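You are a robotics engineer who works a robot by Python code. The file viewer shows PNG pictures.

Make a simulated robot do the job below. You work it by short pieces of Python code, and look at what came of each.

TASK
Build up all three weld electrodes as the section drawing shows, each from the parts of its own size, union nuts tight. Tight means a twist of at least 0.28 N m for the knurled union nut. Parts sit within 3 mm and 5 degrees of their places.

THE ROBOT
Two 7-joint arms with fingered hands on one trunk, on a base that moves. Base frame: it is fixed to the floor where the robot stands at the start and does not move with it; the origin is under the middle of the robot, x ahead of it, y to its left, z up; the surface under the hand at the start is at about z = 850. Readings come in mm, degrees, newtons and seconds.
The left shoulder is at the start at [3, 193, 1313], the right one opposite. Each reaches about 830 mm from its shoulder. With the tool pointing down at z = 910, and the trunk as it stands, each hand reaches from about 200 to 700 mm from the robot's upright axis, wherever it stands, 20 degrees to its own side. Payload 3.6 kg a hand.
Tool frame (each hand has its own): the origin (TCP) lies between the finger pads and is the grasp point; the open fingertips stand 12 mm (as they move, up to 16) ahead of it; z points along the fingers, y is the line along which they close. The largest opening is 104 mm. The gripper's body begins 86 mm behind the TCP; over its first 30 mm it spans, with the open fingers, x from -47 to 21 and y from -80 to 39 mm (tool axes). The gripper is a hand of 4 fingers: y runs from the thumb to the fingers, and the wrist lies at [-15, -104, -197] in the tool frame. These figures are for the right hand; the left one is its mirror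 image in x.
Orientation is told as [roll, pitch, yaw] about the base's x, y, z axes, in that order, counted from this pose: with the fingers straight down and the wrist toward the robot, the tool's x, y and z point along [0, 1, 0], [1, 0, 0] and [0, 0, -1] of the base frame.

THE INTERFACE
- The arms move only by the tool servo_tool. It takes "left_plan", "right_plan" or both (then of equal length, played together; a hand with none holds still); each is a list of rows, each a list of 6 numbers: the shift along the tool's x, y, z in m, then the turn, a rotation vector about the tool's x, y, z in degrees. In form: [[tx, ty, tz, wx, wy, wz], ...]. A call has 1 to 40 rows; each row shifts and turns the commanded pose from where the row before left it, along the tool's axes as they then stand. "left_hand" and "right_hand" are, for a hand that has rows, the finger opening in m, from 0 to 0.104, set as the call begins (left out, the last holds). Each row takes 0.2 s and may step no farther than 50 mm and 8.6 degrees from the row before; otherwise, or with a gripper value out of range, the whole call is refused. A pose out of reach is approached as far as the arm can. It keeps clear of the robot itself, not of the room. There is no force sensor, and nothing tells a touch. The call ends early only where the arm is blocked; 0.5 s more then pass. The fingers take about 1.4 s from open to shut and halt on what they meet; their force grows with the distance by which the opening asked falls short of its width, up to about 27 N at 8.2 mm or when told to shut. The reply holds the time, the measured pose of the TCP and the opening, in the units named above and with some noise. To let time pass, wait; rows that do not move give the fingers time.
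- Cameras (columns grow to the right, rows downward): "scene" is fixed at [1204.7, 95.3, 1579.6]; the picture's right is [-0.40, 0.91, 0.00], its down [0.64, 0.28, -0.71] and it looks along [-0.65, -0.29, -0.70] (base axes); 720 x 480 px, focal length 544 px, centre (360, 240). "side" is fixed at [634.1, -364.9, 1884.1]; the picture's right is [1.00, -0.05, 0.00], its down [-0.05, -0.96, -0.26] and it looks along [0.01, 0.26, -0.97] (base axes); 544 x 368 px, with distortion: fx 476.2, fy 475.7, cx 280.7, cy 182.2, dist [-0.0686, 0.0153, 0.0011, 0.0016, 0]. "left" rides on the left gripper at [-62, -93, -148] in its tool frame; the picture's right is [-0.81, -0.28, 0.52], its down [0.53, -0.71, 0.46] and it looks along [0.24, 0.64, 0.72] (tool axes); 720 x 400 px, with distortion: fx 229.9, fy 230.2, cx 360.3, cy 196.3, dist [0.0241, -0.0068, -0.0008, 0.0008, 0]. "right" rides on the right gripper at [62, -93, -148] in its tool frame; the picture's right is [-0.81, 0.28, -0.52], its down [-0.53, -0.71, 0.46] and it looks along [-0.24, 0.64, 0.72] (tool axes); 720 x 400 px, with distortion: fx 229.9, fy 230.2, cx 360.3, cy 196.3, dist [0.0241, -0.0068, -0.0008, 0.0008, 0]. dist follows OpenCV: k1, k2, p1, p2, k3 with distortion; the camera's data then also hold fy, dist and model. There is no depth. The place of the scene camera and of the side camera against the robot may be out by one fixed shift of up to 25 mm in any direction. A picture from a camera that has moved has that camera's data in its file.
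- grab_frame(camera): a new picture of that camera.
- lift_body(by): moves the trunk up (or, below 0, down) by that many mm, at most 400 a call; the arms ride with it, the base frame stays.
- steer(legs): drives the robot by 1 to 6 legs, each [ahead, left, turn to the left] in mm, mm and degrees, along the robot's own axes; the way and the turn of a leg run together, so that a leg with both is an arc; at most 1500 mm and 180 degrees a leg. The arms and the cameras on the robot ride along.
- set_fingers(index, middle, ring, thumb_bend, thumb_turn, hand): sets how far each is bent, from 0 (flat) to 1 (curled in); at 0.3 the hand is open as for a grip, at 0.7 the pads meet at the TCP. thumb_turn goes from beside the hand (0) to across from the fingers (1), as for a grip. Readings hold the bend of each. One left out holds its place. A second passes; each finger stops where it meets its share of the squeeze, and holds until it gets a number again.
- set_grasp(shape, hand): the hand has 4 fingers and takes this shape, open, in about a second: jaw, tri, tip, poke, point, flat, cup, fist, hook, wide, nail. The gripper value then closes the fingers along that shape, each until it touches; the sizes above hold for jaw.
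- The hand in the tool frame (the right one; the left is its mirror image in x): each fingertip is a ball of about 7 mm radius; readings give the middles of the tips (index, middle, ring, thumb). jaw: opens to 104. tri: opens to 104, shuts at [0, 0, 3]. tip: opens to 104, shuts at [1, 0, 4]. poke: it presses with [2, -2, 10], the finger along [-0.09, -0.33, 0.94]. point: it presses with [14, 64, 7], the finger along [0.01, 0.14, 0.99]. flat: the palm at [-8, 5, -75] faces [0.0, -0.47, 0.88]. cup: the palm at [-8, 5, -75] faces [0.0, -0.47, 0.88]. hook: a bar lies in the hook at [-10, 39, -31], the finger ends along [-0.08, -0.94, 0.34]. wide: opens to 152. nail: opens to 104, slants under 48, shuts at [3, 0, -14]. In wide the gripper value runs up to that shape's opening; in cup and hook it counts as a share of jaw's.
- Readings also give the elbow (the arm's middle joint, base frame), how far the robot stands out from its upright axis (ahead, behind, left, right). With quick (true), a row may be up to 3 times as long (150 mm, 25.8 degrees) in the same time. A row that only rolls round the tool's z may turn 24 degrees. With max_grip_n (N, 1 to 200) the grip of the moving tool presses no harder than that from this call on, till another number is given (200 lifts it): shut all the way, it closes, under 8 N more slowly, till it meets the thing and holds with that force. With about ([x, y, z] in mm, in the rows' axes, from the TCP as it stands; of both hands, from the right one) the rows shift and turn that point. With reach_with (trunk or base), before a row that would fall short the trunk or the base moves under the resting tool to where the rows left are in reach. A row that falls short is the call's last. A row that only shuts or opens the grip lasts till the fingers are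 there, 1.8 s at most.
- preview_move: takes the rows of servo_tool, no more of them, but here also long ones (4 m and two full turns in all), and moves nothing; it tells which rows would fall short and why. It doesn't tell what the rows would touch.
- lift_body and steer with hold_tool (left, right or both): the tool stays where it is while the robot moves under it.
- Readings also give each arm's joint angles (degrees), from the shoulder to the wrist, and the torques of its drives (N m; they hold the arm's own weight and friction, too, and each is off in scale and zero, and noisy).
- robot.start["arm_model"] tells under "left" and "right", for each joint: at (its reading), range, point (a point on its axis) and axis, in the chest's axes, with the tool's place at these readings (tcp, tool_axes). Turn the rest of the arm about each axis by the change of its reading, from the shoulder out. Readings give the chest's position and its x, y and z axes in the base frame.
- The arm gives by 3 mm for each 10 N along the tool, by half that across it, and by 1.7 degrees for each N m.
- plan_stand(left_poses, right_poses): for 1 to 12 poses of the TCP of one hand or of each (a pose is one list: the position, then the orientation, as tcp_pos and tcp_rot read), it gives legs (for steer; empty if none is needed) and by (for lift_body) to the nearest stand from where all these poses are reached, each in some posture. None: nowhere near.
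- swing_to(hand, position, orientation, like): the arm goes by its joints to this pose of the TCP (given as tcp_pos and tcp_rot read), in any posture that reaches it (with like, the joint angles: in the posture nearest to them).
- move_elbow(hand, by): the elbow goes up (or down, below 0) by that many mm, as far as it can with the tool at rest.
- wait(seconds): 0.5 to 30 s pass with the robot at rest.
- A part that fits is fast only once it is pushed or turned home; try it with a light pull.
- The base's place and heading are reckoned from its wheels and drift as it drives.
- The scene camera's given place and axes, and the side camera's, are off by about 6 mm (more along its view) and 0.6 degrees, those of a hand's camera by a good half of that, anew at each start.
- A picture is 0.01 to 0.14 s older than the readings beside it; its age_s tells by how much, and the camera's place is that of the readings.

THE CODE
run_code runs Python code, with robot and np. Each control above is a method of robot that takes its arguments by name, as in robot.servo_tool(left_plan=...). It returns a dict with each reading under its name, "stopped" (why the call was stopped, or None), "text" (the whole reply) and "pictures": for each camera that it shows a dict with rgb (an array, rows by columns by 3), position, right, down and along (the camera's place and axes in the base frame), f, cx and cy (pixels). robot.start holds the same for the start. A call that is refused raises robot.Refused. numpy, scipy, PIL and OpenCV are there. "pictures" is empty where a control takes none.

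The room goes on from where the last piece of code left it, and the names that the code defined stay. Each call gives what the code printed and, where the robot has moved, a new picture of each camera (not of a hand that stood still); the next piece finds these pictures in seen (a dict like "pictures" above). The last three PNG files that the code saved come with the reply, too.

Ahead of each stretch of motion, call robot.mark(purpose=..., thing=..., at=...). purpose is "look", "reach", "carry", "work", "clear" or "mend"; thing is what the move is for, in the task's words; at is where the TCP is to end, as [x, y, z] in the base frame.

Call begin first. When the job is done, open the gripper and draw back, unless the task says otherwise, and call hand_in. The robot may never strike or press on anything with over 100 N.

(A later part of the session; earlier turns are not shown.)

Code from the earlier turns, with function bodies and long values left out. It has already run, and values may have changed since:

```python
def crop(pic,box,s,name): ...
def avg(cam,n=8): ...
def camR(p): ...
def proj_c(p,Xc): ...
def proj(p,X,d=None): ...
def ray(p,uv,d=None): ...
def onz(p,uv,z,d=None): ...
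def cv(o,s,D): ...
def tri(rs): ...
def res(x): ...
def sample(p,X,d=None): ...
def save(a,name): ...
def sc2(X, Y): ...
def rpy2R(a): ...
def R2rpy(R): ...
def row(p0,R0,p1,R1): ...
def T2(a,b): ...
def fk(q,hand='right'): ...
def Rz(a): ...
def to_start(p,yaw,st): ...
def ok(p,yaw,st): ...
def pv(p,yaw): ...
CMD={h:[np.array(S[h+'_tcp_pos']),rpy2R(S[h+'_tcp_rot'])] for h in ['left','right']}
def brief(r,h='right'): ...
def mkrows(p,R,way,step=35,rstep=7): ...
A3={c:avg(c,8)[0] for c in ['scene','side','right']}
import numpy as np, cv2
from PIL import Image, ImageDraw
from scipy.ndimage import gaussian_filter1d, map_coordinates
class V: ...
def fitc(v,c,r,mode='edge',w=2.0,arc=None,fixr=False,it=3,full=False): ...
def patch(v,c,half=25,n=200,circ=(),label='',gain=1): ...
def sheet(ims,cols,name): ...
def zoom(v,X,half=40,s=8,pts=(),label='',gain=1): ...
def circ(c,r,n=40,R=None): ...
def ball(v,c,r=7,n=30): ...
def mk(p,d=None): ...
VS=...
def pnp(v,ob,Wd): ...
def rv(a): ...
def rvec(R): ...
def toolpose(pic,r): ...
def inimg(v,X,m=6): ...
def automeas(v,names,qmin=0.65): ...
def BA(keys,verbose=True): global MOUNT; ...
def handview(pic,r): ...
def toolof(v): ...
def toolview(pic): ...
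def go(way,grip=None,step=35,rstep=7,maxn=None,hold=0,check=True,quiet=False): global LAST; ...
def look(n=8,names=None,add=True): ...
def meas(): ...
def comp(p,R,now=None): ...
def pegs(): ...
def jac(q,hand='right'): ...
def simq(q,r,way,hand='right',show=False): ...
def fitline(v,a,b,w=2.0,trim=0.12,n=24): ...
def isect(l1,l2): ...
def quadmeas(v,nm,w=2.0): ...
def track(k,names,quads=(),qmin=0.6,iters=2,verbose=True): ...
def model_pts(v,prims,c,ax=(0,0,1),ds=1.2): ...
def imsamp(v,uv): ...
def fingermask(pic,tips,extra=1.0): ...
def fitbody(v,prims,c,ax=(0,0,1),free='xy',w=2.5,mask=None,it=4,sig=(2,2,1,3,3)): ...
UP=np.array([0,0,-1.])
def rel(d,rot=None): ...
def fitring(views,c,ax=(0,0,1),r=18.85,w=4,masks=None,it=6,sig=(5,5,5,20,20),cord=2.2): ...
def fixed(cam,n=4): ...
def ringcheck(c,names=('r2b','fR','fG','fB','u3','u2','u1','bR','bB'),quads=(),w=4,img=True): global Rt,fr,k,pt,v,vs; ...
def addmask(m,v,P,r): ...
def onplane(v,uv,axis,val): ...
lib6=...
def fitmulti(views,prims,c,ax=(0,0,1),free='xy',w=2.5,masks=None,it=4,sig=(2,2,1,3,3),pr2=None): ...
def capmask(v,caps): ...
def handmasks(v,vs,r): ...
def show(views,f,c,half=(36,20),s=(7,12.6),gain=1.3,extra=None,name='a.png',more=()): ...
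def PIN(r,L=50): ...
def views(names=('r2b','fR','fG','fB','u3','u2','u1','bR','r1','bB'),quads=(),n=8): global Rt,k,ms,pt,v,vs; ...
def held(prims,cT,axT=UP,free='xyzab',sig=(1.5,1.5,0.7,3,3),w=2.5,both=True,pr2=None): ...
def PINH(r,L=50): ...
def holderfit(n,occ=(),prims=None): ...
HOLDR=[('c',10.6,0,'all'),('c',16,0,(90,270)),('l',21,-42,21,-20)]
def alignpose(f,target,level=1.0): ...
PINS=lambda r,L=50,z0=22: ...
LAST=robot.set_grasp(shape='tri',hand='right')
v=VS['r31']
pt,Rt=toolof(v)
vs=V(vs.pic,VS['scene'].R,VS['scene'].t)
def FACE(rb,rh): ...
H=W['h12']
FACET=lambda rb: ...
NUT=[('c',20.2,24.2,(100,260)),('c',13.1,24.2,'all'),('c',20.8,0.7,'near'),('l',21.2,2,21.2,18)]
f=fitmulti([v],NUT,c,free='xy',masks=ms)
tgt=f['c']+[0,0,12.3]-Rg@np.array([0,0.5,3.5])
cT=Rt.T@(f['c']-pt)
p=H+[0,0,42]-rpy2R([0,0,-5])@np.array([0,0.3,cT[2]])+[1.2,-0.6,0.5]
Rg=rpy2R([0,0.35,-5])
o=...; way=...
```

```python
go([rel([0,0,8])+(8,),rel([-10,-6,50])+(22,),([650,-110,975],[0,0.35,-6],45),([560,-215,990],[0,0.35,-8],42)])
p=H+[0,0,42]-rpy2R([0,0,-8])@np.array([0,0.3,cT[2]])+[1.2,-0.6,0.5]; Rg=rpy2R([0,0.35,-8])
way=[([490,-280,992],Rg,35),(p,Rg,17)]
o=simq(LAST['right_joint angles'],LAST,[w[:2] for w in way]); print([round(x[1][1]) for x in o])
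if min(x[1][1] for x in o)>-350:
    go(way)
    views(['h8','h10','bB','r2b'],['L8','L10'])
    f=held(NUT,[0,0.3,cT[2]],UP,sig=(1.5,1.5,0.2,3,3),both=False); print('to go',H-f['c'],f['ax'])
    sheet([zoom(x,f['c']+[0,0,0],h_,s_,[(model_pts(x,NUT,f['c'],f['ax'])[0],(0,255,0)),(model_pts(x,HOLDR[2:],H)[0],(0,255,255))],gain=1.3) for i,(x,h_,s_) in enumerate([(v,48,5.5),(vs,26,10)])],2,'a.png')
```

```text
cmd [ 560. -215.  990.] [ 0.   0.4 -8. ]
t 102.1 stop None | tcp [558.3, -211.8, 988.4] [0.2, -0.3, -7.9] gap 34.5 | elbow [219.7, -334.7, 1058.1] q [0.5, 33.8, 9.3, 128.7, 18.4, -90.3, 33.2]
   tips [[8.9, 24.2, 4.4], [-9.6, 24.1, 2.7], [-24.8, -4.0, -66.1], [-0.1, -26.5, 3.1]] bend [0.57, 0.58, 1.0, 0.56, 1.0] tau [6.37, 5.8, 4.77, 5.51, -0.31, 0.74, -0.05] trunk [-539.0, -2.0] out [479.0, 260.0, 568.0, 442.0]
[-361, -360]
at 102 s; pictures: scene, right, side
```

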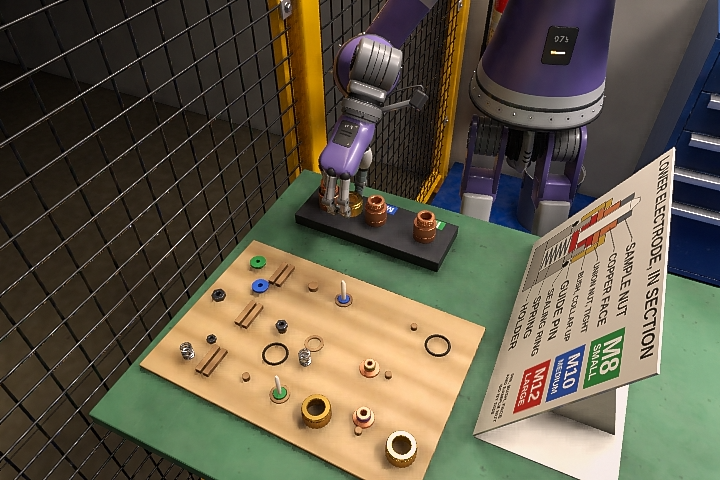

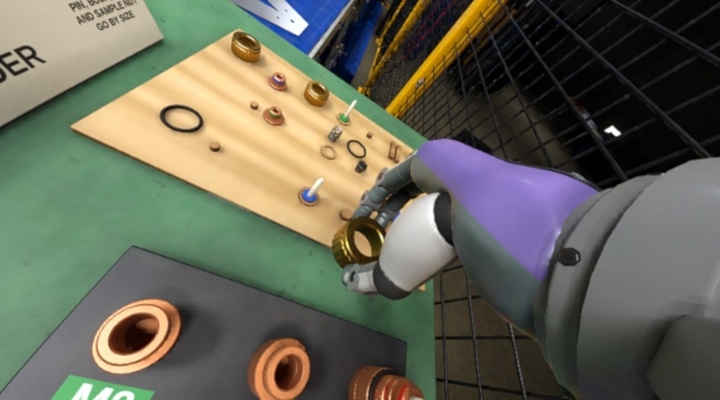

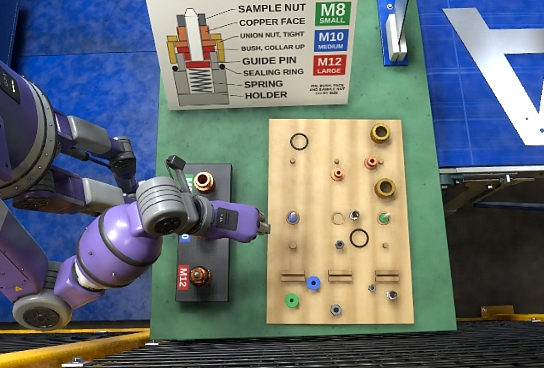

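```python
LAST=robot.move_elbow(hand='right',by=-20); brief(LAST)
o=simq(LAST['right_joint angles'],LAST,[w[:2] for w in way]); print([round(x[1][1]) for x in o])
if min(x[1][1] for x in o)>-350:
    go(way)
    views(['h8','h10','bB','r2b'],['L8','L10'])
    f=held(NUT,[0,0.3,cT[2]],UP,sig=(1.5,1.5,0.2,3,3),both=False); print('to go',H-f['c'],f['ax'])
    sheet([zoom(x,f['c']+[0,0,0],h_,s_,[(model_pts(x,NUT,f['c'],f['ax'])[0],(0,255,0)),(model_pts(x,HOLDR[2:],H)[0],(0,255,255))],gain=1.3) for i,(x,h_,s_) in enumerate([(v,48,5.5),(vs,26,10)])],2,'a.png')
```

```text
t 103.0 stop None | tcp [558.3, -211.9, 988.5] [0.2, -0.3, -7.9] gap 34.5 | elbow [218.6, -309.6, 1038.9] q [1.9, 27.9, 12.1, 128.8, 15.8, -92.2, 27.1]
   tips [[8.9, 24.2, 4.4], [-9.6, 24.1, 2.7], [-24.8, -4.0, -66.1], [-0.1, -26.5, 3.1]] bend [0.57, 0.58, 1.0, 0.56, 1.0] tau [6.01, 5.83, 3.69, 5.6, -0.34, 0.72, 0.06] trunk [-539.0, -2.0] out [479.0, 260.0, 568.0, 413.0]
[-335, -335]
cmd [ 466.7 -301.2  987.3] [ 0.   0.4 -8. ]
t 104.9 stop None | tcp [465.9, -300.7, 987.1] [0.2, -0.4, -7.9] gap 34.0 | elbow [96.7, -335.9, 1064.7] q [-23.5, 24.8, 37.7, 138.7, 30.7, -83.2, 17.3]
   tips [[8.9, 24.2, 4.4], [-8.9, 24.7, 3.4], [-24.8, -4.0, -66.1], [-0.1, -26.5, 3.1]] bend [0.57, 0.57, 1.0, 0.56, 1.0] tau [1.35, 6.11, 4.66, 5.76, -0.22, 0.62, 0.11] trunk [-539.0, -2.0] out [479.0, 260.0, 568.0, 456.0]
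r41 n 12 rms 0.06 d [-0.8   0.34  0.3  -0.07  0.   -0.05] {}
tcp [ 465.99 -300.42  986.35] [ 0.1  -0.32 -7.89]
held [ 467.58 -300.65  967.41] tool [-0.04  1.5  18.95] [-0.011, 0.006, -1.0] [158] 0.72
to go [ -1.8   -0.01 -39.03] [-0.   -0.01  1.  ]
at 105 s; pictures: scene, right, side, a.png
```

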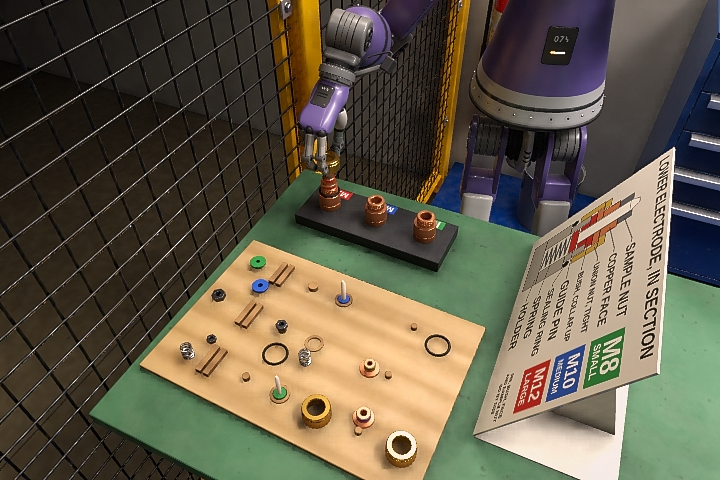

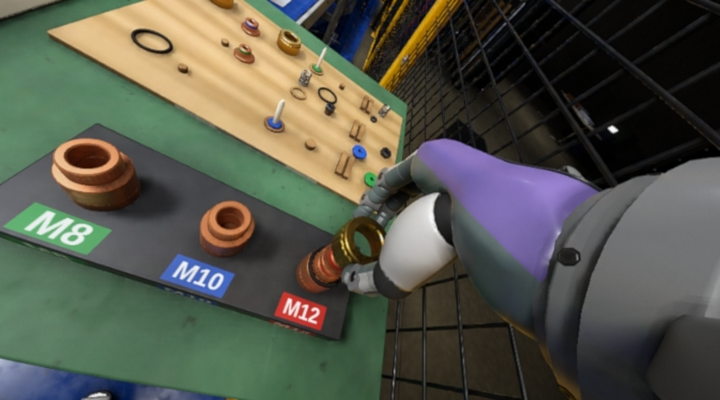

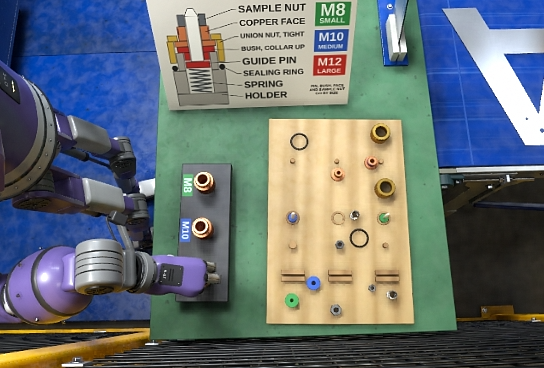

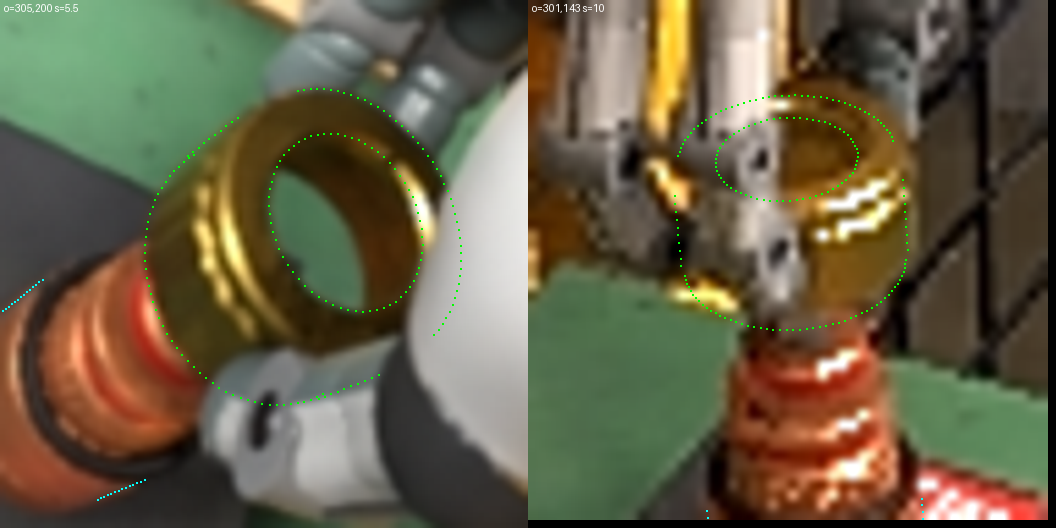

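```python
lib6=lib6.replace("    return [capmask(v,th),capmask(vs,fi)]","    m0=capmask(v,th); dx=12 if r['right_shape']=='nail' else 0\n    cv2.fillPoly(m0,[(np.array([[440,190],[405,205],[386+dx/2,228],[377+dx,255],[376+dx,290],[400,320],[720,400],[720,150]])*4).astype(np.int32)],1)\n    return [m0,capmask(vs,fi)]")
exec(lib6); open('lib6.py','w').write(lib6)
ms=handmasks(v,vs,LAST)
f1=held(NUT,[0,0.3,16.4],UP,free='xyab',both=False)
f=held(NUT,[0,0.3,16.4],UP,free='xyzab',both=True)
f=held(NUT,[0,0.3,16.4],UP,free='xyab',both=True); print('to go',H-f['c'],f['ax'])
show([v,vs],f,f['c']+[0,0,10],half=(42,22),s=(6,11.4))
```

```text
held [ 465.65 -299.93  969.95] tool [ 0.41 -0.49 16.4 ] [0.01, 0.029, -1.0] [121] 0.68
held [ 465.64 -299.85  969.98] tool [ 0.49 -0.52 16.37] [0.007, 0.028, -1.0] [122, 58] 0.64
held [ 465.65 -299.86  969.95] tool [ 0.48 -0.5  16.4 ] [0.007, 0.028, -1.0] [122, 59] 0.64
to go [  0.13  -0.79 -41.57] [0.02 0.   1.  ]
at 105 s; pictures: a.png
```

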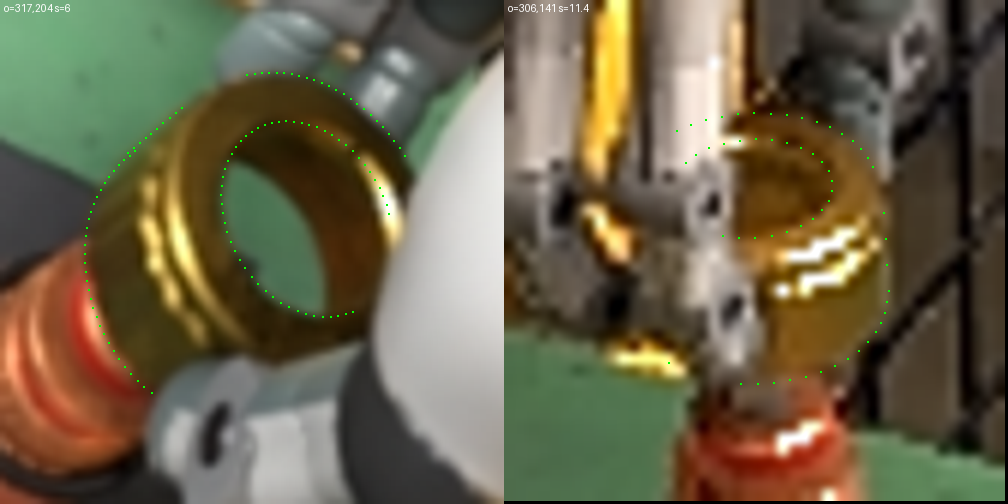

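```python
go([alignpose(f,H+[0.2,0,30],0.8)+(12,),alignpose(f,H+[0.2,-0.1,13],0.8)+(9,)])
views(['h8','h10','bB','r2b'],['L8','L10'])
f=held(NUT,f['cT'],f['aT'],free='xyab',sig=(1,1,1,2,2),both=True); print('to go',H-f['c'],f['ax'])
fh=holderfit('h12',[(f['c']+[0,0,3],f['c']+[0,0,20],21)],[('l',21,-42,21,-20),('c',21,-16.3,(-80,80)),('c',16,-0.5,(-80,80))])
show([v,vs],f,f['c']+[0,0,0],half=(42,22),s=(6,11.4),extra=[fh['P'][0],fh['P'][0]])
```

```text
cmd [ 466.7 -302.1  958.7] [ 0.3 -0.7 -8. ]
t 106.0 stop None | tcp [464.5, -301.4, 958.8] [0.6, -1.0, -8.0] gap 34.0 | elbow [82.0, -325.5, 1058.6] q [-25.1, 21.7, 35.6, 135.4, 28.2, -76.6, 15.0]
   tips [[8.9, 24.2, 4.4], [-8.9, 24.7, 3.4], [-24.8, -4.0, -66.1], [-0.1, -26.5, 3.1]] bend [0.57, 0.57, 1.0, 0.56, 1.0] tau [0.43, 5.09, 4.25, 6.34, -0.23, 0.67, 0.01] trunk [-539.0, -2.0] out [479.0, 260.0, 568.0, 457.0]
r42 n 10 rms 0.05 d [-0.14 -0.42  1.35  0.03  0.01 -0.13] {}
tcp [ 466.25 -301.36  957.93] [ 0.49 -1.02 -7.88]
held [ 465.95 -300.52  941.53] tool [ 0.64 -0.7  16.39] [0.008, 0.013, -1.0] [120, 59] 0.69
to go [ -0.16  -0.13 -13.15] [-0.01  0.    1.  ]
holder fit-map [ 0.82 -1.6   0.  ] [67] 0.79 tool [-1.09 -0.05 29.54]
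at 106 s; pictures: scene, right, side, a.png
```

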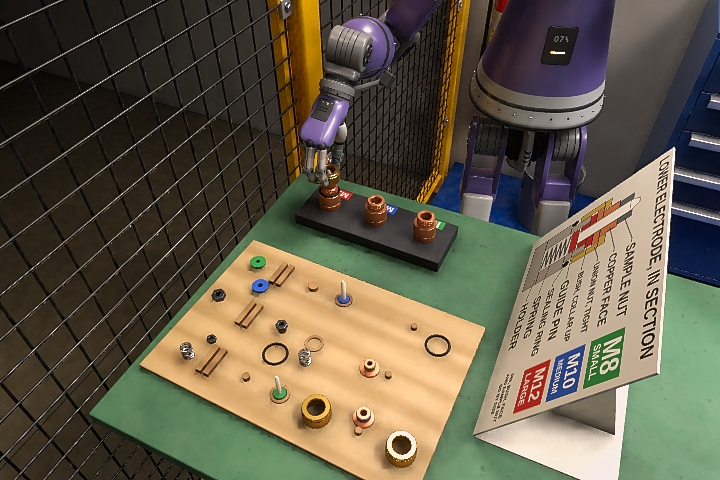

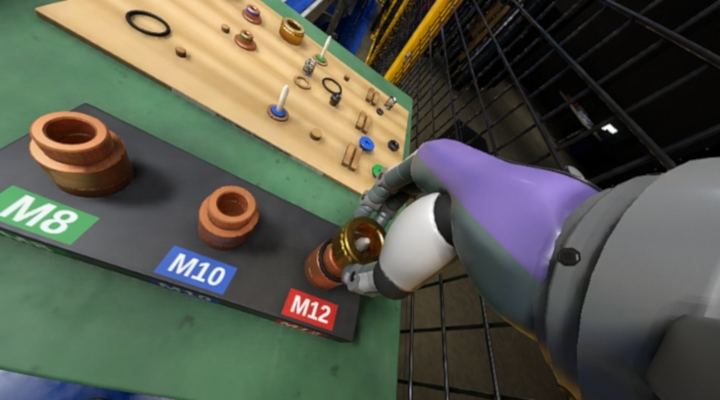

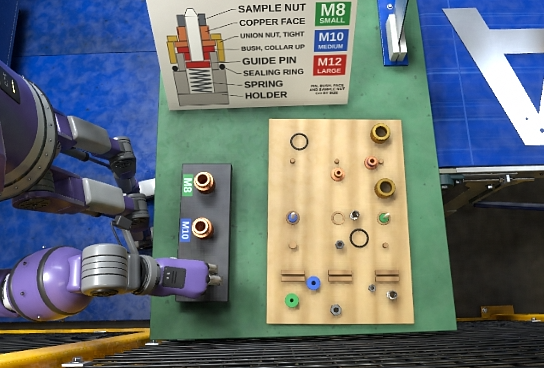

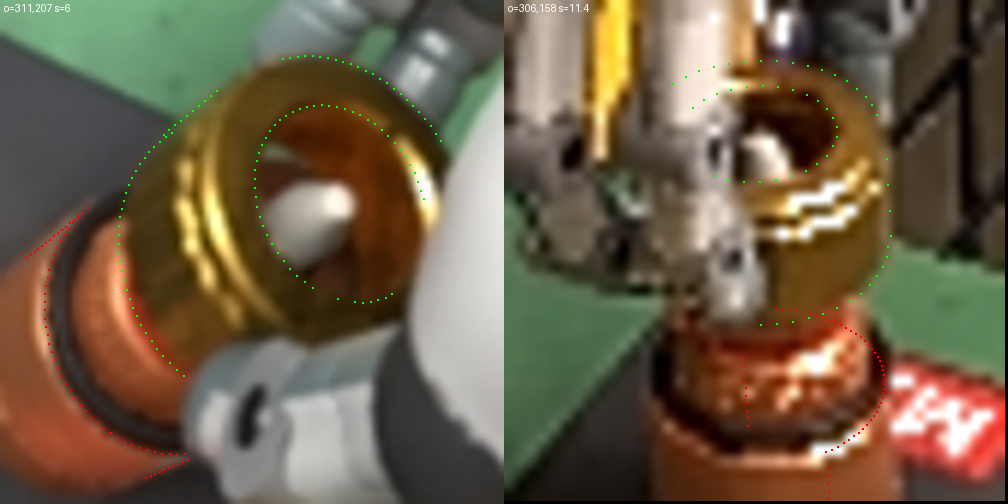

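```python
f0=f
go([alignpose(f,H+[0.1,0.1,5],0.5)+(3,),alignpose(f,H+[0.1,-0.1,-3],0.5)+(2.7,)])
views(['h8','h10','bB','r2b'],['L8','L10'])
f=held(NUT,f0['cT'],f0['aT'],free='xyzab',sig=(1,1,2,2,2),both=True,w=3); print('rel',f['c']-H,f['ax'])
show([v,vs],f,f['c']+[0,0,5],half=(42,22),s=(6,11.4))
```

```text
cmd [ 466.7 -302.4  942.6] [ 0.2 -0.5 -8. ]
t 107.6 stop None | tcp [465.0, -301.8, 941.9] [0.6, -0.9, -7.8] gap 34.2 | elbow [75.9, -318.7, 1058.7] q [-25.6, 20.4, 34.3, 133.4, 26.8, -73.5, 14.0]
   tips [[8.9, 24.2, 4.4], [-8.9, 24.7, 3.4], [-24.8, -4.0, -66.1], [1.0, -26.3, 3.6]] bend [0.56, 0.57, 1.0, 0.56, 1.0] tau [-0.07, 4.21, 4.03, 6.06, -0.11, 0.88, -0.08] trunk [-539.0, -2.0] out [479.0, 260.0, 568.0, 457.0]
r43 n 9 rms 0.08 d [-0.56 -0.52  0.5   0.01  0.1   0.01] {}
tcp [ 465.86 -301.5   941.66] [ 0.51 -1.02 -7.88]
held [ 465.69 -300.2   925.1 ] tool [ 1.11 -0.65 16.57] [-0.039, 0.043, -0.998] [122, 58] 0.60
rel [-0.1   0.45 -3.28] [ 0.02 -0.05  1.  ]
at 108 s; pictures: scene, right, side, a.png
```

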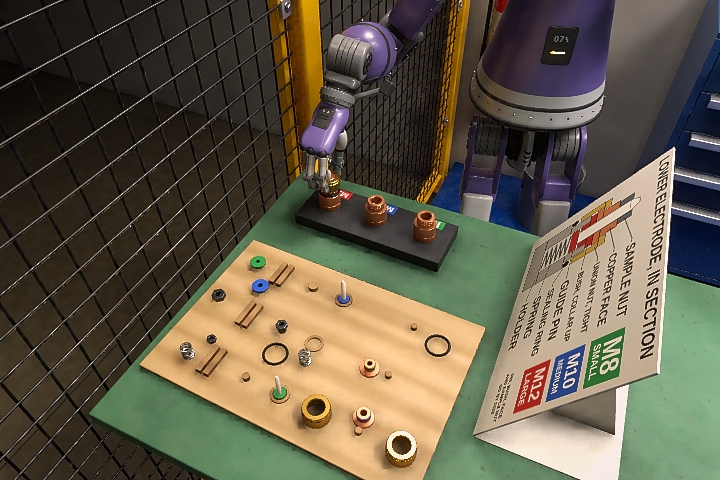

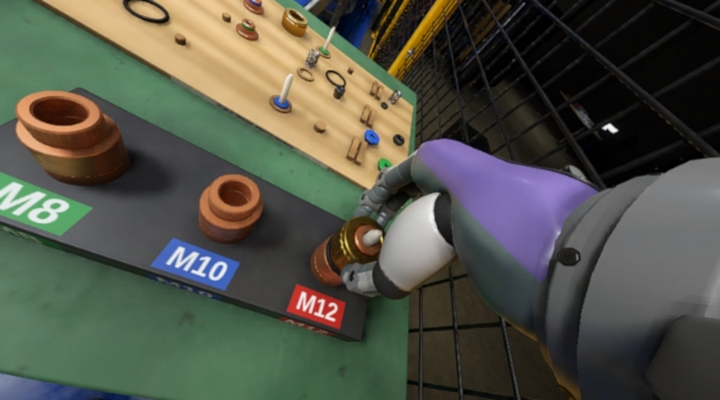

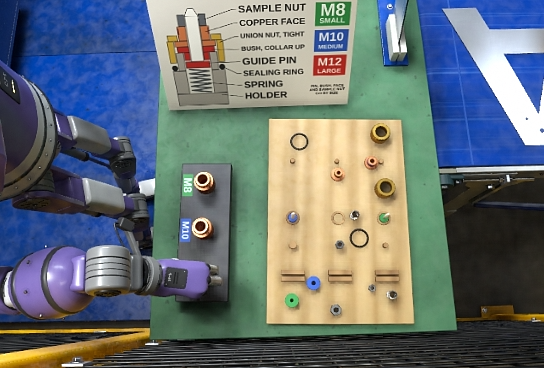

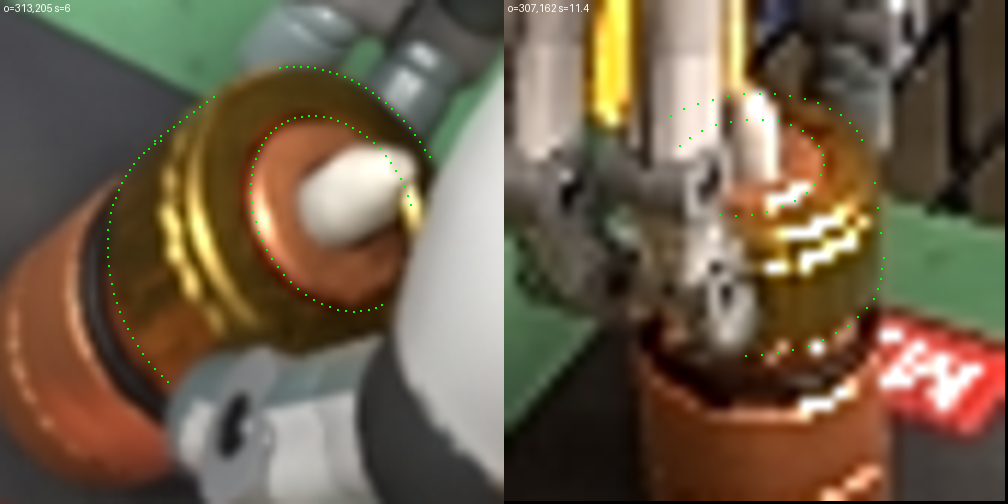

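```python
def taus(n=4):
    global LAST
    return np.array(LAST['right_joint torques'])
go([rel([0,0,-4])+(2,)])
views(['h8','h10','bB','r2b'],['L8','L10'])
f=held(NUT,f0['cT'],f0['aT'],free='xyz',sig=(1,1,3,2,2),both=True,w=3); print('rel',f['c']-H,f['ax'])
show([v,vs],f,f['c']+[0,0,5],half=(42,22),s=(6,11.4))
```

```text
cmd [ 466.7 -302.4  938.6] [ 0.2 -0.5 -8. ]
t 108.2 stop None | tcp [465.9, -302.4, 939.5] [0.6, -1.0, -7.8] gap 34.2 | elbow [77.2, -318.1, 1061.7] q [-25.7, 20.2, 34.1, 133.0, 26.6, -73.0, 13.8]
   tips [[8.9, 24.2, 4.4], [-8.9, 24.7, 3.4], [-24.8, -4.0, -66.1], [-0.4, -25.6, 3.8]] bend [0.56, 0.57, 1.0, 0.56, 1.0] tau [-0.29, 4.38, 3.62, 5.46, 0.01, 0.79, -0.03] trunk [-539.0, -2.0] out [479.0, 260.0, 568.0, 458.0]
r44 n 9 rms 0.10 d [-0.21  0.05 -0.1  -0.01  0.04  0.04] {}
tcp [ 465.98 -301.98  939.19] [ 0.54 -1.03 -7.9 ]
held [ 465.56 -300.97  923.37] tool [ 0.78 -0.85 15.81] [0.008, 0.013, -1.0] [122, 60] 0.53
rel [-0.23 -0.32 -5.01] [-0.01 -0.    1.  ]
at 108 s; pictures: scene, side, a.png
```

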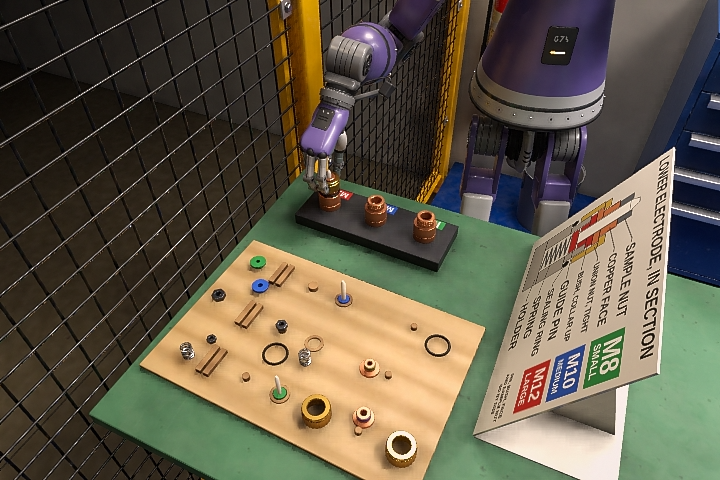

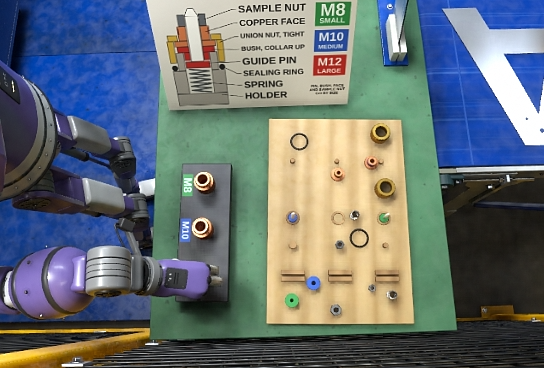

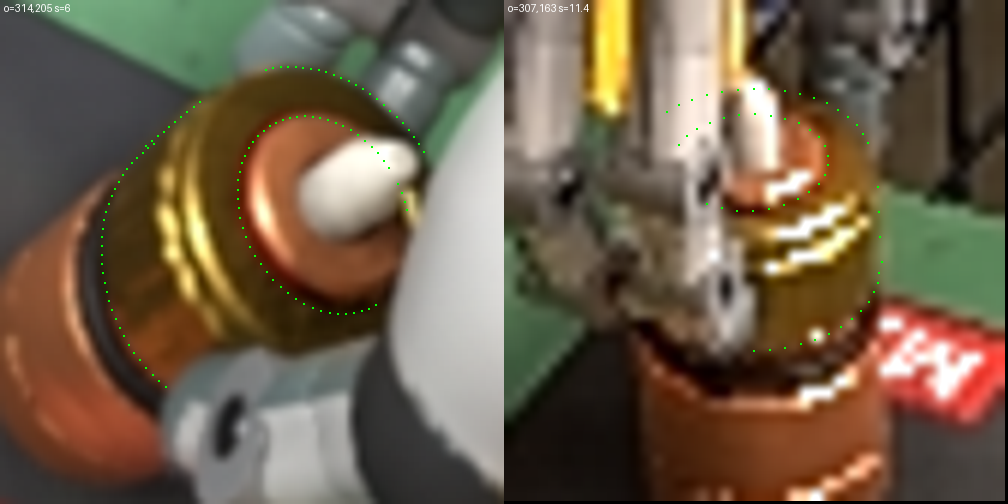

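```python
def turnway(H,ang,dz=0,step=8.0):
    pc,Rc=CMD['right']; off=pc-pt; ax=H+off; n=int(np.ceil(abs(ang)/step)); way=[]
    for i in range(1,n+1):
        Q=Rz(ang*i/n); q=ax+Q@(pc-ax); q[2]=pc[2]+dz*i/n; way.append((q,Q@Rc))
    return way
def wrench(r,tau=None):
    """joint axes in the base frame and the torque about the vertical they would show"""
    p,R,J,pts=jac(r['right_joint angles']); ca=np.array(r['chest axes']).T
    return (ca@J[3:])[2]
robot.mark(purpose='work',thing='union nut',at=[466,-301,938])
way=turnway(H,-76,-0.8)
o=simq(LAST['right_joint angles'],LAST,[way[4],way[-1]],show=True)
go(way,rstep=8.5); print('axes z',wrench(LAST))
views(['h8','h10'],['L8','L10','L12'])
f=held(NUT,f['cT'],f0['aT'],free='xyz',sig=(1,1,3,2,2),both=True,w=3); print('rel',f['c']-H,f['ax'])
show([v,vs],f,f['c']+[0,0,5],half=(42,22),s=(6,11.4))
```

```text
[ 466. -302.  938.] q [-11.   7.  26. 135. -10. -92.  39.] elbow [ 118. -229. 1013.] wrist [ 381. -237. 1134.]
[ 465. -302.  938.] q [   3.   -1.   23.  126.  -39. -108.   59.] elbow [ 183. -164. 1002.] wrist [ 439. -198. 1134.]
cmd [ 465.3 -301.6  937.8] [  0.2  -0.5 -84. ]
t 110.6 stop None | tcp [463.0, -301.5, 937.6] [0.9, -0.3, -83.9] gap 36.2 | elbow [177.7, -213.4, 1005.5] q [-0.5, 7.3, 17.3, 127.0, -30.8, -113.5, 68.5]
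   tips [[8.3, 25.0, 4.0], [-8.3, 23.1, 5.0], [-24.8, -4.0, -66.1], [-0.4, -25.6, 3.8]] bend [0.56, 0.57, 1.0, 0.56, 1.0] tau [3.89, 1.14, 0.65, 5.25, 0.14, -0.25, -0.1] trunk [-539.0, -2.0] out [480.0, 260.0, 568.0, 462.0]
axes z [-0.    0.12 -0.99  0.16  0.53  0.56 -0.79]
no features
tcp [ 463.59 -301.15  937.8 ] [  0.89  -0.32 -83.98]
held [ 465.24 -301.78  922.07] tool [ 1.33  0.71 15.76] [0.008, 0.013, -1.0] [122, 70] 0.69
rel [-0.54 -1.13 -6.31] [-0.01 -0.01  1.  ]
at 111 s; pictures: scene, right, side, a.png
```

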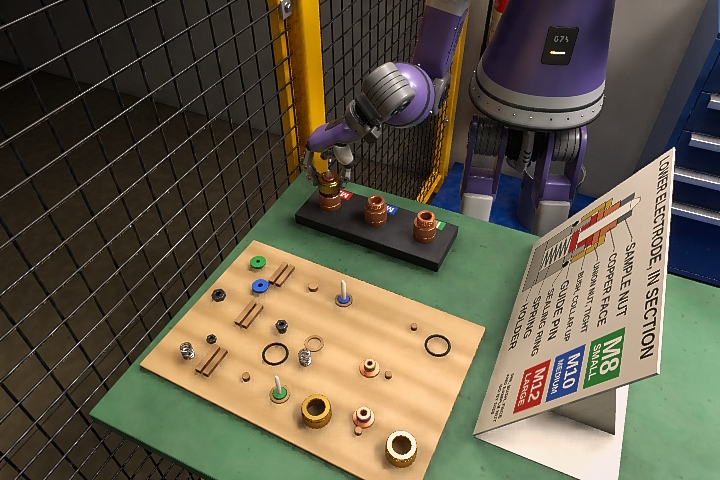

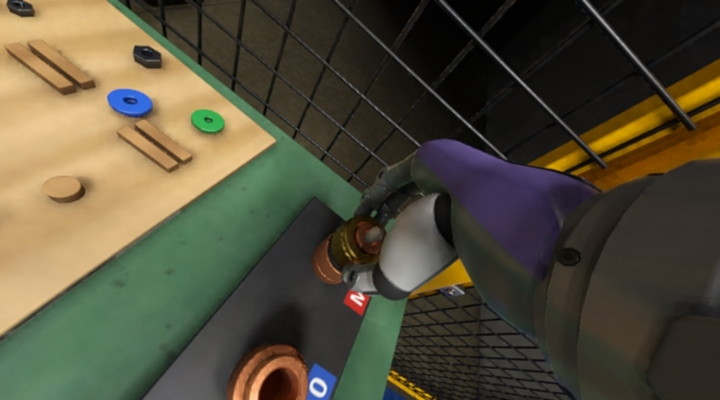

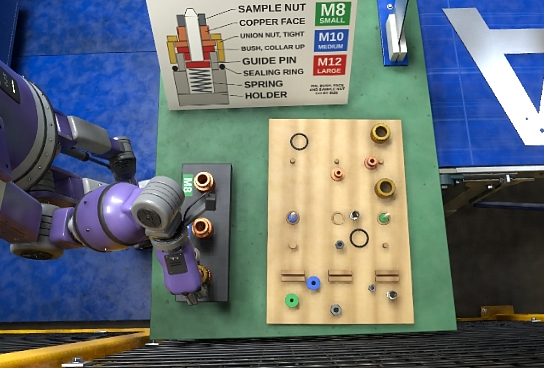

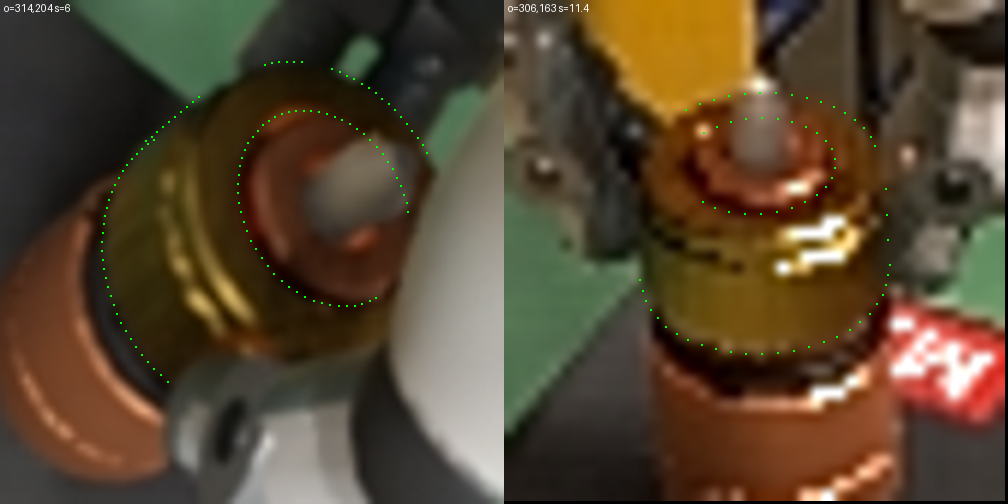

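```python
def nutz(H,z0,label=''):
    vs=fixed('scene',4); pa,Ra=meas()
    ff=fitmulti([vs],[('c',20.8,0.7,(-60,60)),('c',13.1,24.2,(-70,70)),('c',20.0,24.2,(110,250))],H+[0,0,z0],free='z',sig=(1,1,5,1,1),w=3); return ff['c'][2]-H[2]
def poseof():
    global pt,Rt
    pt,Rt=meas()
T1=np.array(LAST['right_joint torques'])
go([],grip=50,hold=1,check=False,quiet=True); T0=np.array(LAST['right_joint torques']); print('dtau',T1-T0,'nut z',nutz(H,-6))
YAW0=-8
def backswing(H,yaw,z):
    R=rpy2R([0.0,0.2,yaw]); return go([(np.r_[(H+OFF-R@np.array([0.3,-0.5,0]))[:2],z],R)],rstep=8.5,quiet=True)
OFF=np.array([1.2,-0.6,0])
backswing(H,YAW0,H[2]-6.3+16+0.3)
go([],grip=0,maxn=15,hold=1,check=False)
views(['h8','h10','bB','r2b'],['L8','L10'],4); print('holder in tool',Rt.T@(H-pt))
go(turnway(H,-72,-0.8),rstep=8.5)
T1=np.array(LAST['right_joint torques']); print('nut z',nutz(H,-7))
k=look(4); tv=toolview(VS[k].pic); vs=fixed('scene')
sheet([zoom(tv,[0,0,10],42,6,gain=2),zoom(vs,H,22,11.4,gain=1.3)],2,'a.png')
```

```text
dtau [-0.27 -1.97 -1.48 -0.55  0.61 -0.62 -0.05] nut z -5.530692989740373
cmd [ 467.4 -301.6  938.4] [ 0.   0.2 -8. ]
t 116.2 stop None | tcp [466.3, -301.9, 937.2] [0.2, 0.0, -8.2] gap 36.3 | elbow [79.2, -358.8, 1086.8] q [-31.0, 29.0, 30.8, 133.0, 26.6, -69.3, 24.5]
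   tips [[8.6, 24.4, 3.9], [-8.7, 24.4, 4.0], [-24.9, -7.1, -57.0], [0.1, -26.6, 3.0]] bend [0.57, 0.57, 0.96, 0.55, 1.0] tau [-0.53, 4.87, 5.24, 5.47, -0.36, 0.77, -0.02] trunk [-539.0, -2.0] out [479.0, 260.0, 567.0, 457.0]
r46 n 9 rms 0.08 d [-0.98  0.01 -0.64  0.14  0.05 -0.04] {}
tcp [ 466.26 -301.02  937.27] [ 0.13 -0.29 -8.11]
holder in tool [ 0.28 -0.57  8.89]
cmd [ 466.8 -301.8  937.6] [  0.    0.2 -80. ]
t 118.4 stop None | tcp [466.4, -302.7, 937.3] [0.7, 0.0, -80.3] gap 35.0 | elbow [170.0, -221.6, 1005.9] q [-1.9, 8.8, 17.2, 127.8, -27.6, -112.2, 67.4]
   tips [[8.4, 22.5, 4.1], [-8.7, 24.4, 4.0], [-24.5, -5.2, -65.9], [0.1, -26.6, 3.0]] bend [0.58, 0.57, 1.0, 0.55, 1.0] tau [3.18, 2.15, 1.84, 5.3, -0.5, -0.75, -0.11] trunk [-539.0, -2.0] out [480.0, 260.0, 567.0, 463.0]
nut z -5.756407852336565
at 118 s; pictures: scene, right, side, a.png
```

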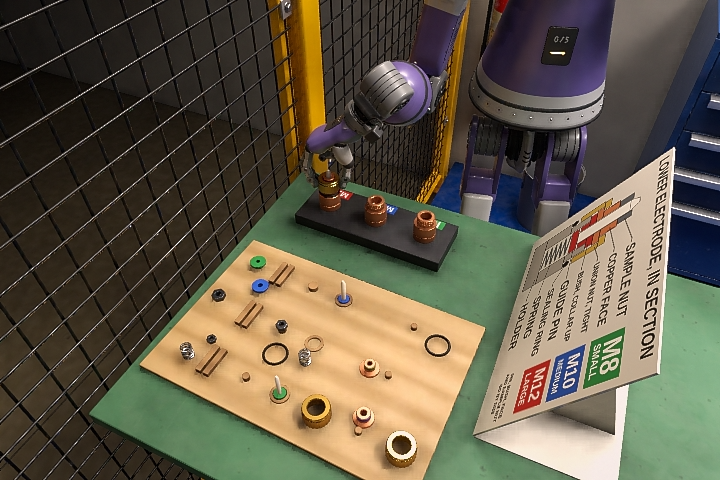

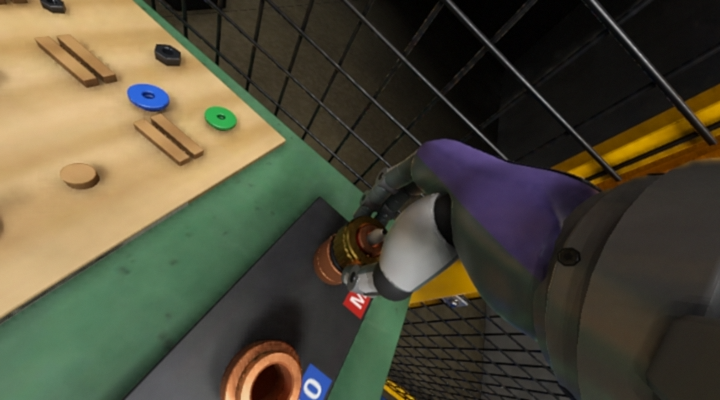

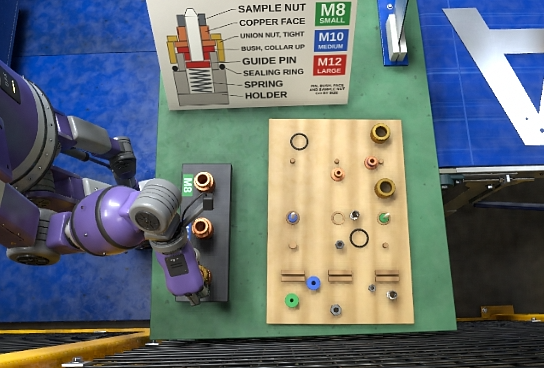

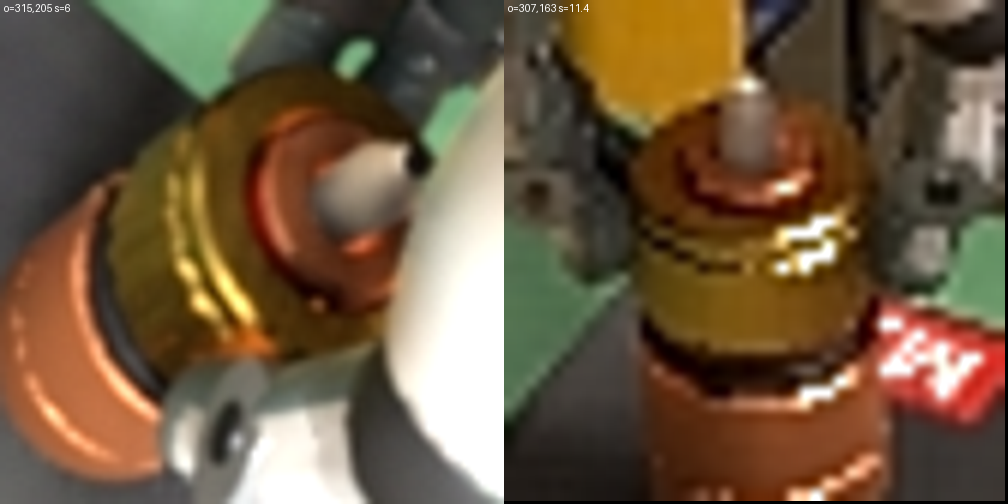

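```python
def profile(v,H,r=21,z0=-30,z1=26,arc=15):
    d=v.t-H; a0=np.arctan2(d[1],d[0]); a=a0+np.radians(np.linspace(-arc-15,arc-15,11)); z=np.arange(z0,z1,0.1)
    X=H+np.stack([r*np.cos(a)[:,None]+0*z,r*np.sin(a)[:,None]+0*z,z+0*a[:,None]],-1)
    return z,v.samp(X).mean(0)
def strips(keys,H,name='a.png'):
    ims=[]
    for kk in keys:
        z,I=profile(VS[kk],H); I=I/np.percentile(I,95)*230
        im=Image.fromarray(np.clip(np.repeat(I[None],50,0),0,255).astype(np.uint8)).resize((1120,50)); ImageDraw.Draw(im).text((2,2),kk); ims.append(im)
        L=gaussian_filter1d(I.mean(1),2); g=np.gradient(L)
        sel=lambda a,b:(z>a)&(z<b)
        zs=z[sel(-21,-12)][np.argmin(g[sel(-21,-12)])]; zt=z[sel(14,23)][np.argmax(L[sel(14,23)])]; ze=z[sel(16,25)][np.argmin(g[sel(16,25)])]
        print(kk,'shoulder edge %.1f top highlight %.1f edge %.1f  diff %.1f %.1f'%(zs,zt,ze,zt-zs,ze-zs))
    sheet(ims,1,name)
strips(['r43','r44','r45','r46','r47'],H)
```

```text
r43 shoulder edge -12.7 top highlight 22.5 edge 24.1  diff 35.2 36.8
r44 shoulder edge -12.8 top highlight 21.5 edge 23.1  diff 34.3 35.9
r45 shoulder edge -12.1 top highlight 22.1 edge 23.6  diff 34.2 35.7
r46 shoulder edge -12.8 top highlight 21.1 edge 22.8  diff 33.9 35.6
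r47 shoulder edge -12.1 top highlight 21.6 edge 23.2  diff 33.7 35.3
at 118 s; pictures: a.png
```

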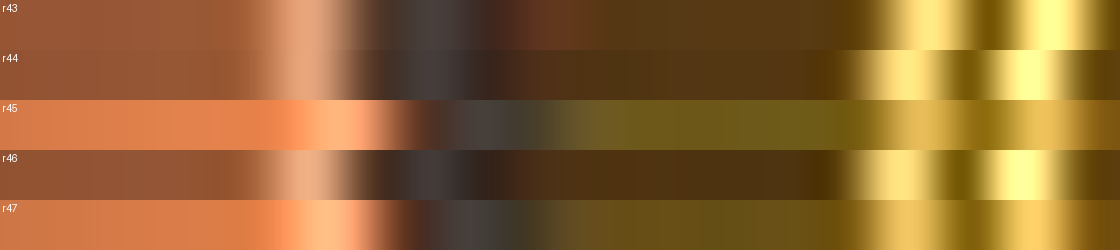

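```python
def sweep(va,vb,xr,zr,ys):
    xx,zz=np.meshgrid(np.arange(*xr,2.0),np.arange(*zr,2.0)); out=[]
    for y in ys:
        X=np.stack([xx,np.full_like(xx,y),zz],-1); A=[]
        for x in (va,vb):
            I=np.log(x.samp(X).mean(-1).clip(0)+10).astype(np.float32); I=np.abs(I-cv2.GaussianBlur(I,(0,0),4)); A.append(I-I.mean())
        out.append((A[0]*A[1]).sum()/np.sqrt((A[0]**2).sum()*(A[1]**2).sum()))
    j=np.argsort(out)[::-1][:3]; return [(int(ys[i]),round(float(out[i]),2)) for i in j]
ys=np.arange(-490,-405,2)
print(sweep(VS['scene'],VS['r47'],(450,600),(890,960),ys))
print(sweep(VS['scene'],VS['r11'],(800,950),(890,950),ys))
xx,zz=np.meshgrid(np.arange(-300,500,1.5),np.arange(1300,700,-1.5))
X=np.stack([xx,np.full_like(xx,-450),zz],-1)
save(np.hstack([VS['scene'].samp(X)*1.5,mk(A3['side'],None).samp(X)*0+V(A3['side'],VS['side'].R,VS['side'].t).samp(X)*1.5]),'a.png')
```

```text
[(-446, 0.33), (-444, 0.28), (-442, 0.2)]
[(-454, 0.4), (-452, 0.37), (-456, 0.36)]
at 118 s; pictures: a.png
```

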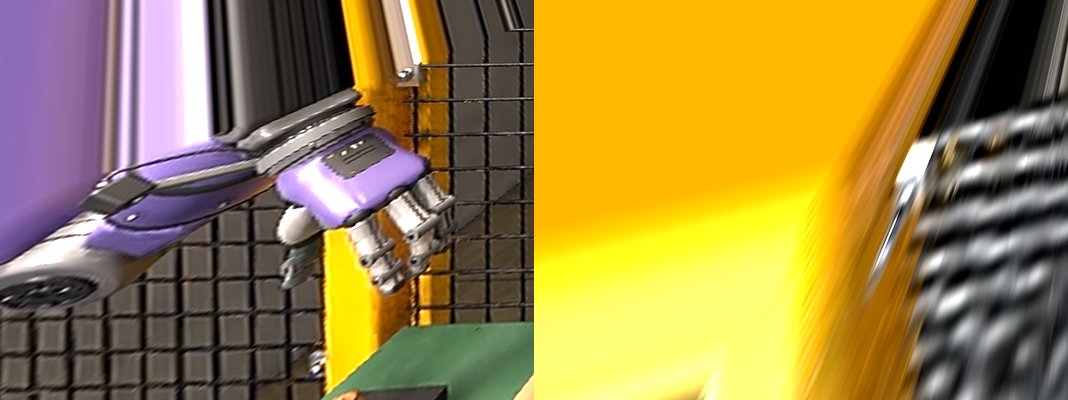

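```python
def roll(ang,step,grip=None,maxn=None,about=(0.3,-0.5,0),dz=0):
    """turn about the tool's z (positive ang = counter-clockwise from above)"""
    global LAST
    n=int(np.ceil(abs(ang)/step)); rows=[[0,0,0,0,0,-ang/n]]*n
    if dz: rows=[[0,0,-dz/1000,0,0,0]]+rows
    kw={}
    if grip is not None: kw['right_hand']=grip/1000
    if maxn is not None: kw['max_grip_n']=maxn
    r=robot.servo_tool(right_plan=rows,about=list(about),**kw); LAST=r
    pc,Rc=CMD['right']; a=np.array(about,float); Rn=Rc@rv([0,0,-ang]); CMD['right']=[pc+Rc@a-Rn@a+Rc@[0,0,-dz],Rn]
    if r['stopped']: CMD['right']=list(meas()); print(r['text']); raise Exception('stopped')
    return r
def nutdiff(H):
    p,_=avg('right',4); p.pop('all'); x=handview(p,LAST); z,I=profile(x,H); L=gaussian_filter1d(I.mean(1),2); g=np.gradient(L); sel=lambda a,b:(z>a)&(z<b)
    zs=z[sel(-19,-9)][np.argmin(g[sel(-19,-9)])]; s2=sel(zs+28.5,zs+38); zt=z[s2][np.argmax(L[s2]+3*(z[s2]-zs))]; return zt-zs
LOG=[]
def stroke(H,y0,y1,dz=-0.4,force=15,wstep=11.5):
    go([],grip=52,hold=1,check=False,quiet=True); T0=np.array(LAST['right_joint torques'])
    yaw=R2rpy(CMD['right'][1])[2]
    roll(y0-yaw,17,dz=dz); el=LAST['right_elbow']; pb=LAST['right_tcp_pos']
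    go([],grip=0,maxn=force,hold=1,check=False,quiet=True); ta=np.array(LAST['right_fingertips']); ba=LAST['right_joint torques']
    roll(y1-y0,wstep); r=LAST; tb=np.array(r['right_fingertips'])
    d=nutdiff(H); LOG.append((r,T0))
    print('t %.0f elbow %.0f tcp0 %s tcp1 %s %s gap %.1f tipx %s->%s tau567 %s free %s diff %.1f'%(r['time'],el[1],pb,r['right_tcp_pos'],r['right_tcp_rot'],r['right_finger_gap'],ta[[0,1,3],0].tolist(),tb[[0,1,3],0].tolist(),r['right_joint torques'][4:],T0[4:].tolist(),d))
    return r,d
print(nutdiff(H))
for i in range(4):
    r,d=stroke(H,-16,-82)
    if abs(r['right_joint torques'][6])>0.25: break
```

```text
33.20000000000047
t 124 elbow -343 tcp0 [465.9, -300.8, 936.2] tcp1 [465.7, -301.1, 936.1] [0.7, 0.1, -82.4] gap 33.6 tipx [9.2, -9.6, -0.6]->[9.2, -8.0, -0.6] tau567 [-0.35, -0.49, -0.1] free [-0.52, 0.32, -0.02] diff 33.0
t 130 elbow -343 tcp0 [465.2, -302.0, 937.2] tcp1 [464.4, -301.6, 936.5] [0.4, 0.0, -81.9] gap 34.7 tipx [8.5, -8.6, 0.4]->[8.5, -9.1, 0.4] tau567 [-0.52, 0.34, -0.01] free [-0.56, 0.28, -0.01] diff 32.3
t 137 elbow -341 tcp0 [466.0, -301.6, 935.5] tcp1 [465.8, -302.0, 935.9] [0.9, 0.0, -82.0] gap 32.8 tipx [9.5, -8.4, 0.4]->[9.5, -7.8, 0.4] tau567 [-0.46, -0.36, -0.07] free [-0.51, 0.31, -0.01] diff 32.5
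t 143 elbow -343 tcp0 [465.3, -302.7, 935.0] tcp1 [465.0, -302.5, 934.6] [0.7, 0.1, -82.0] gap 32.9 tipx [8.7, -8.7, 0.2]->[7.9, -8.8, 0.2] tau567 [-0.34, 0.12, 0.0] free [-0.57, 0.27, -0.05] diff 32.1
at 143 s; pictures: scene, side
```

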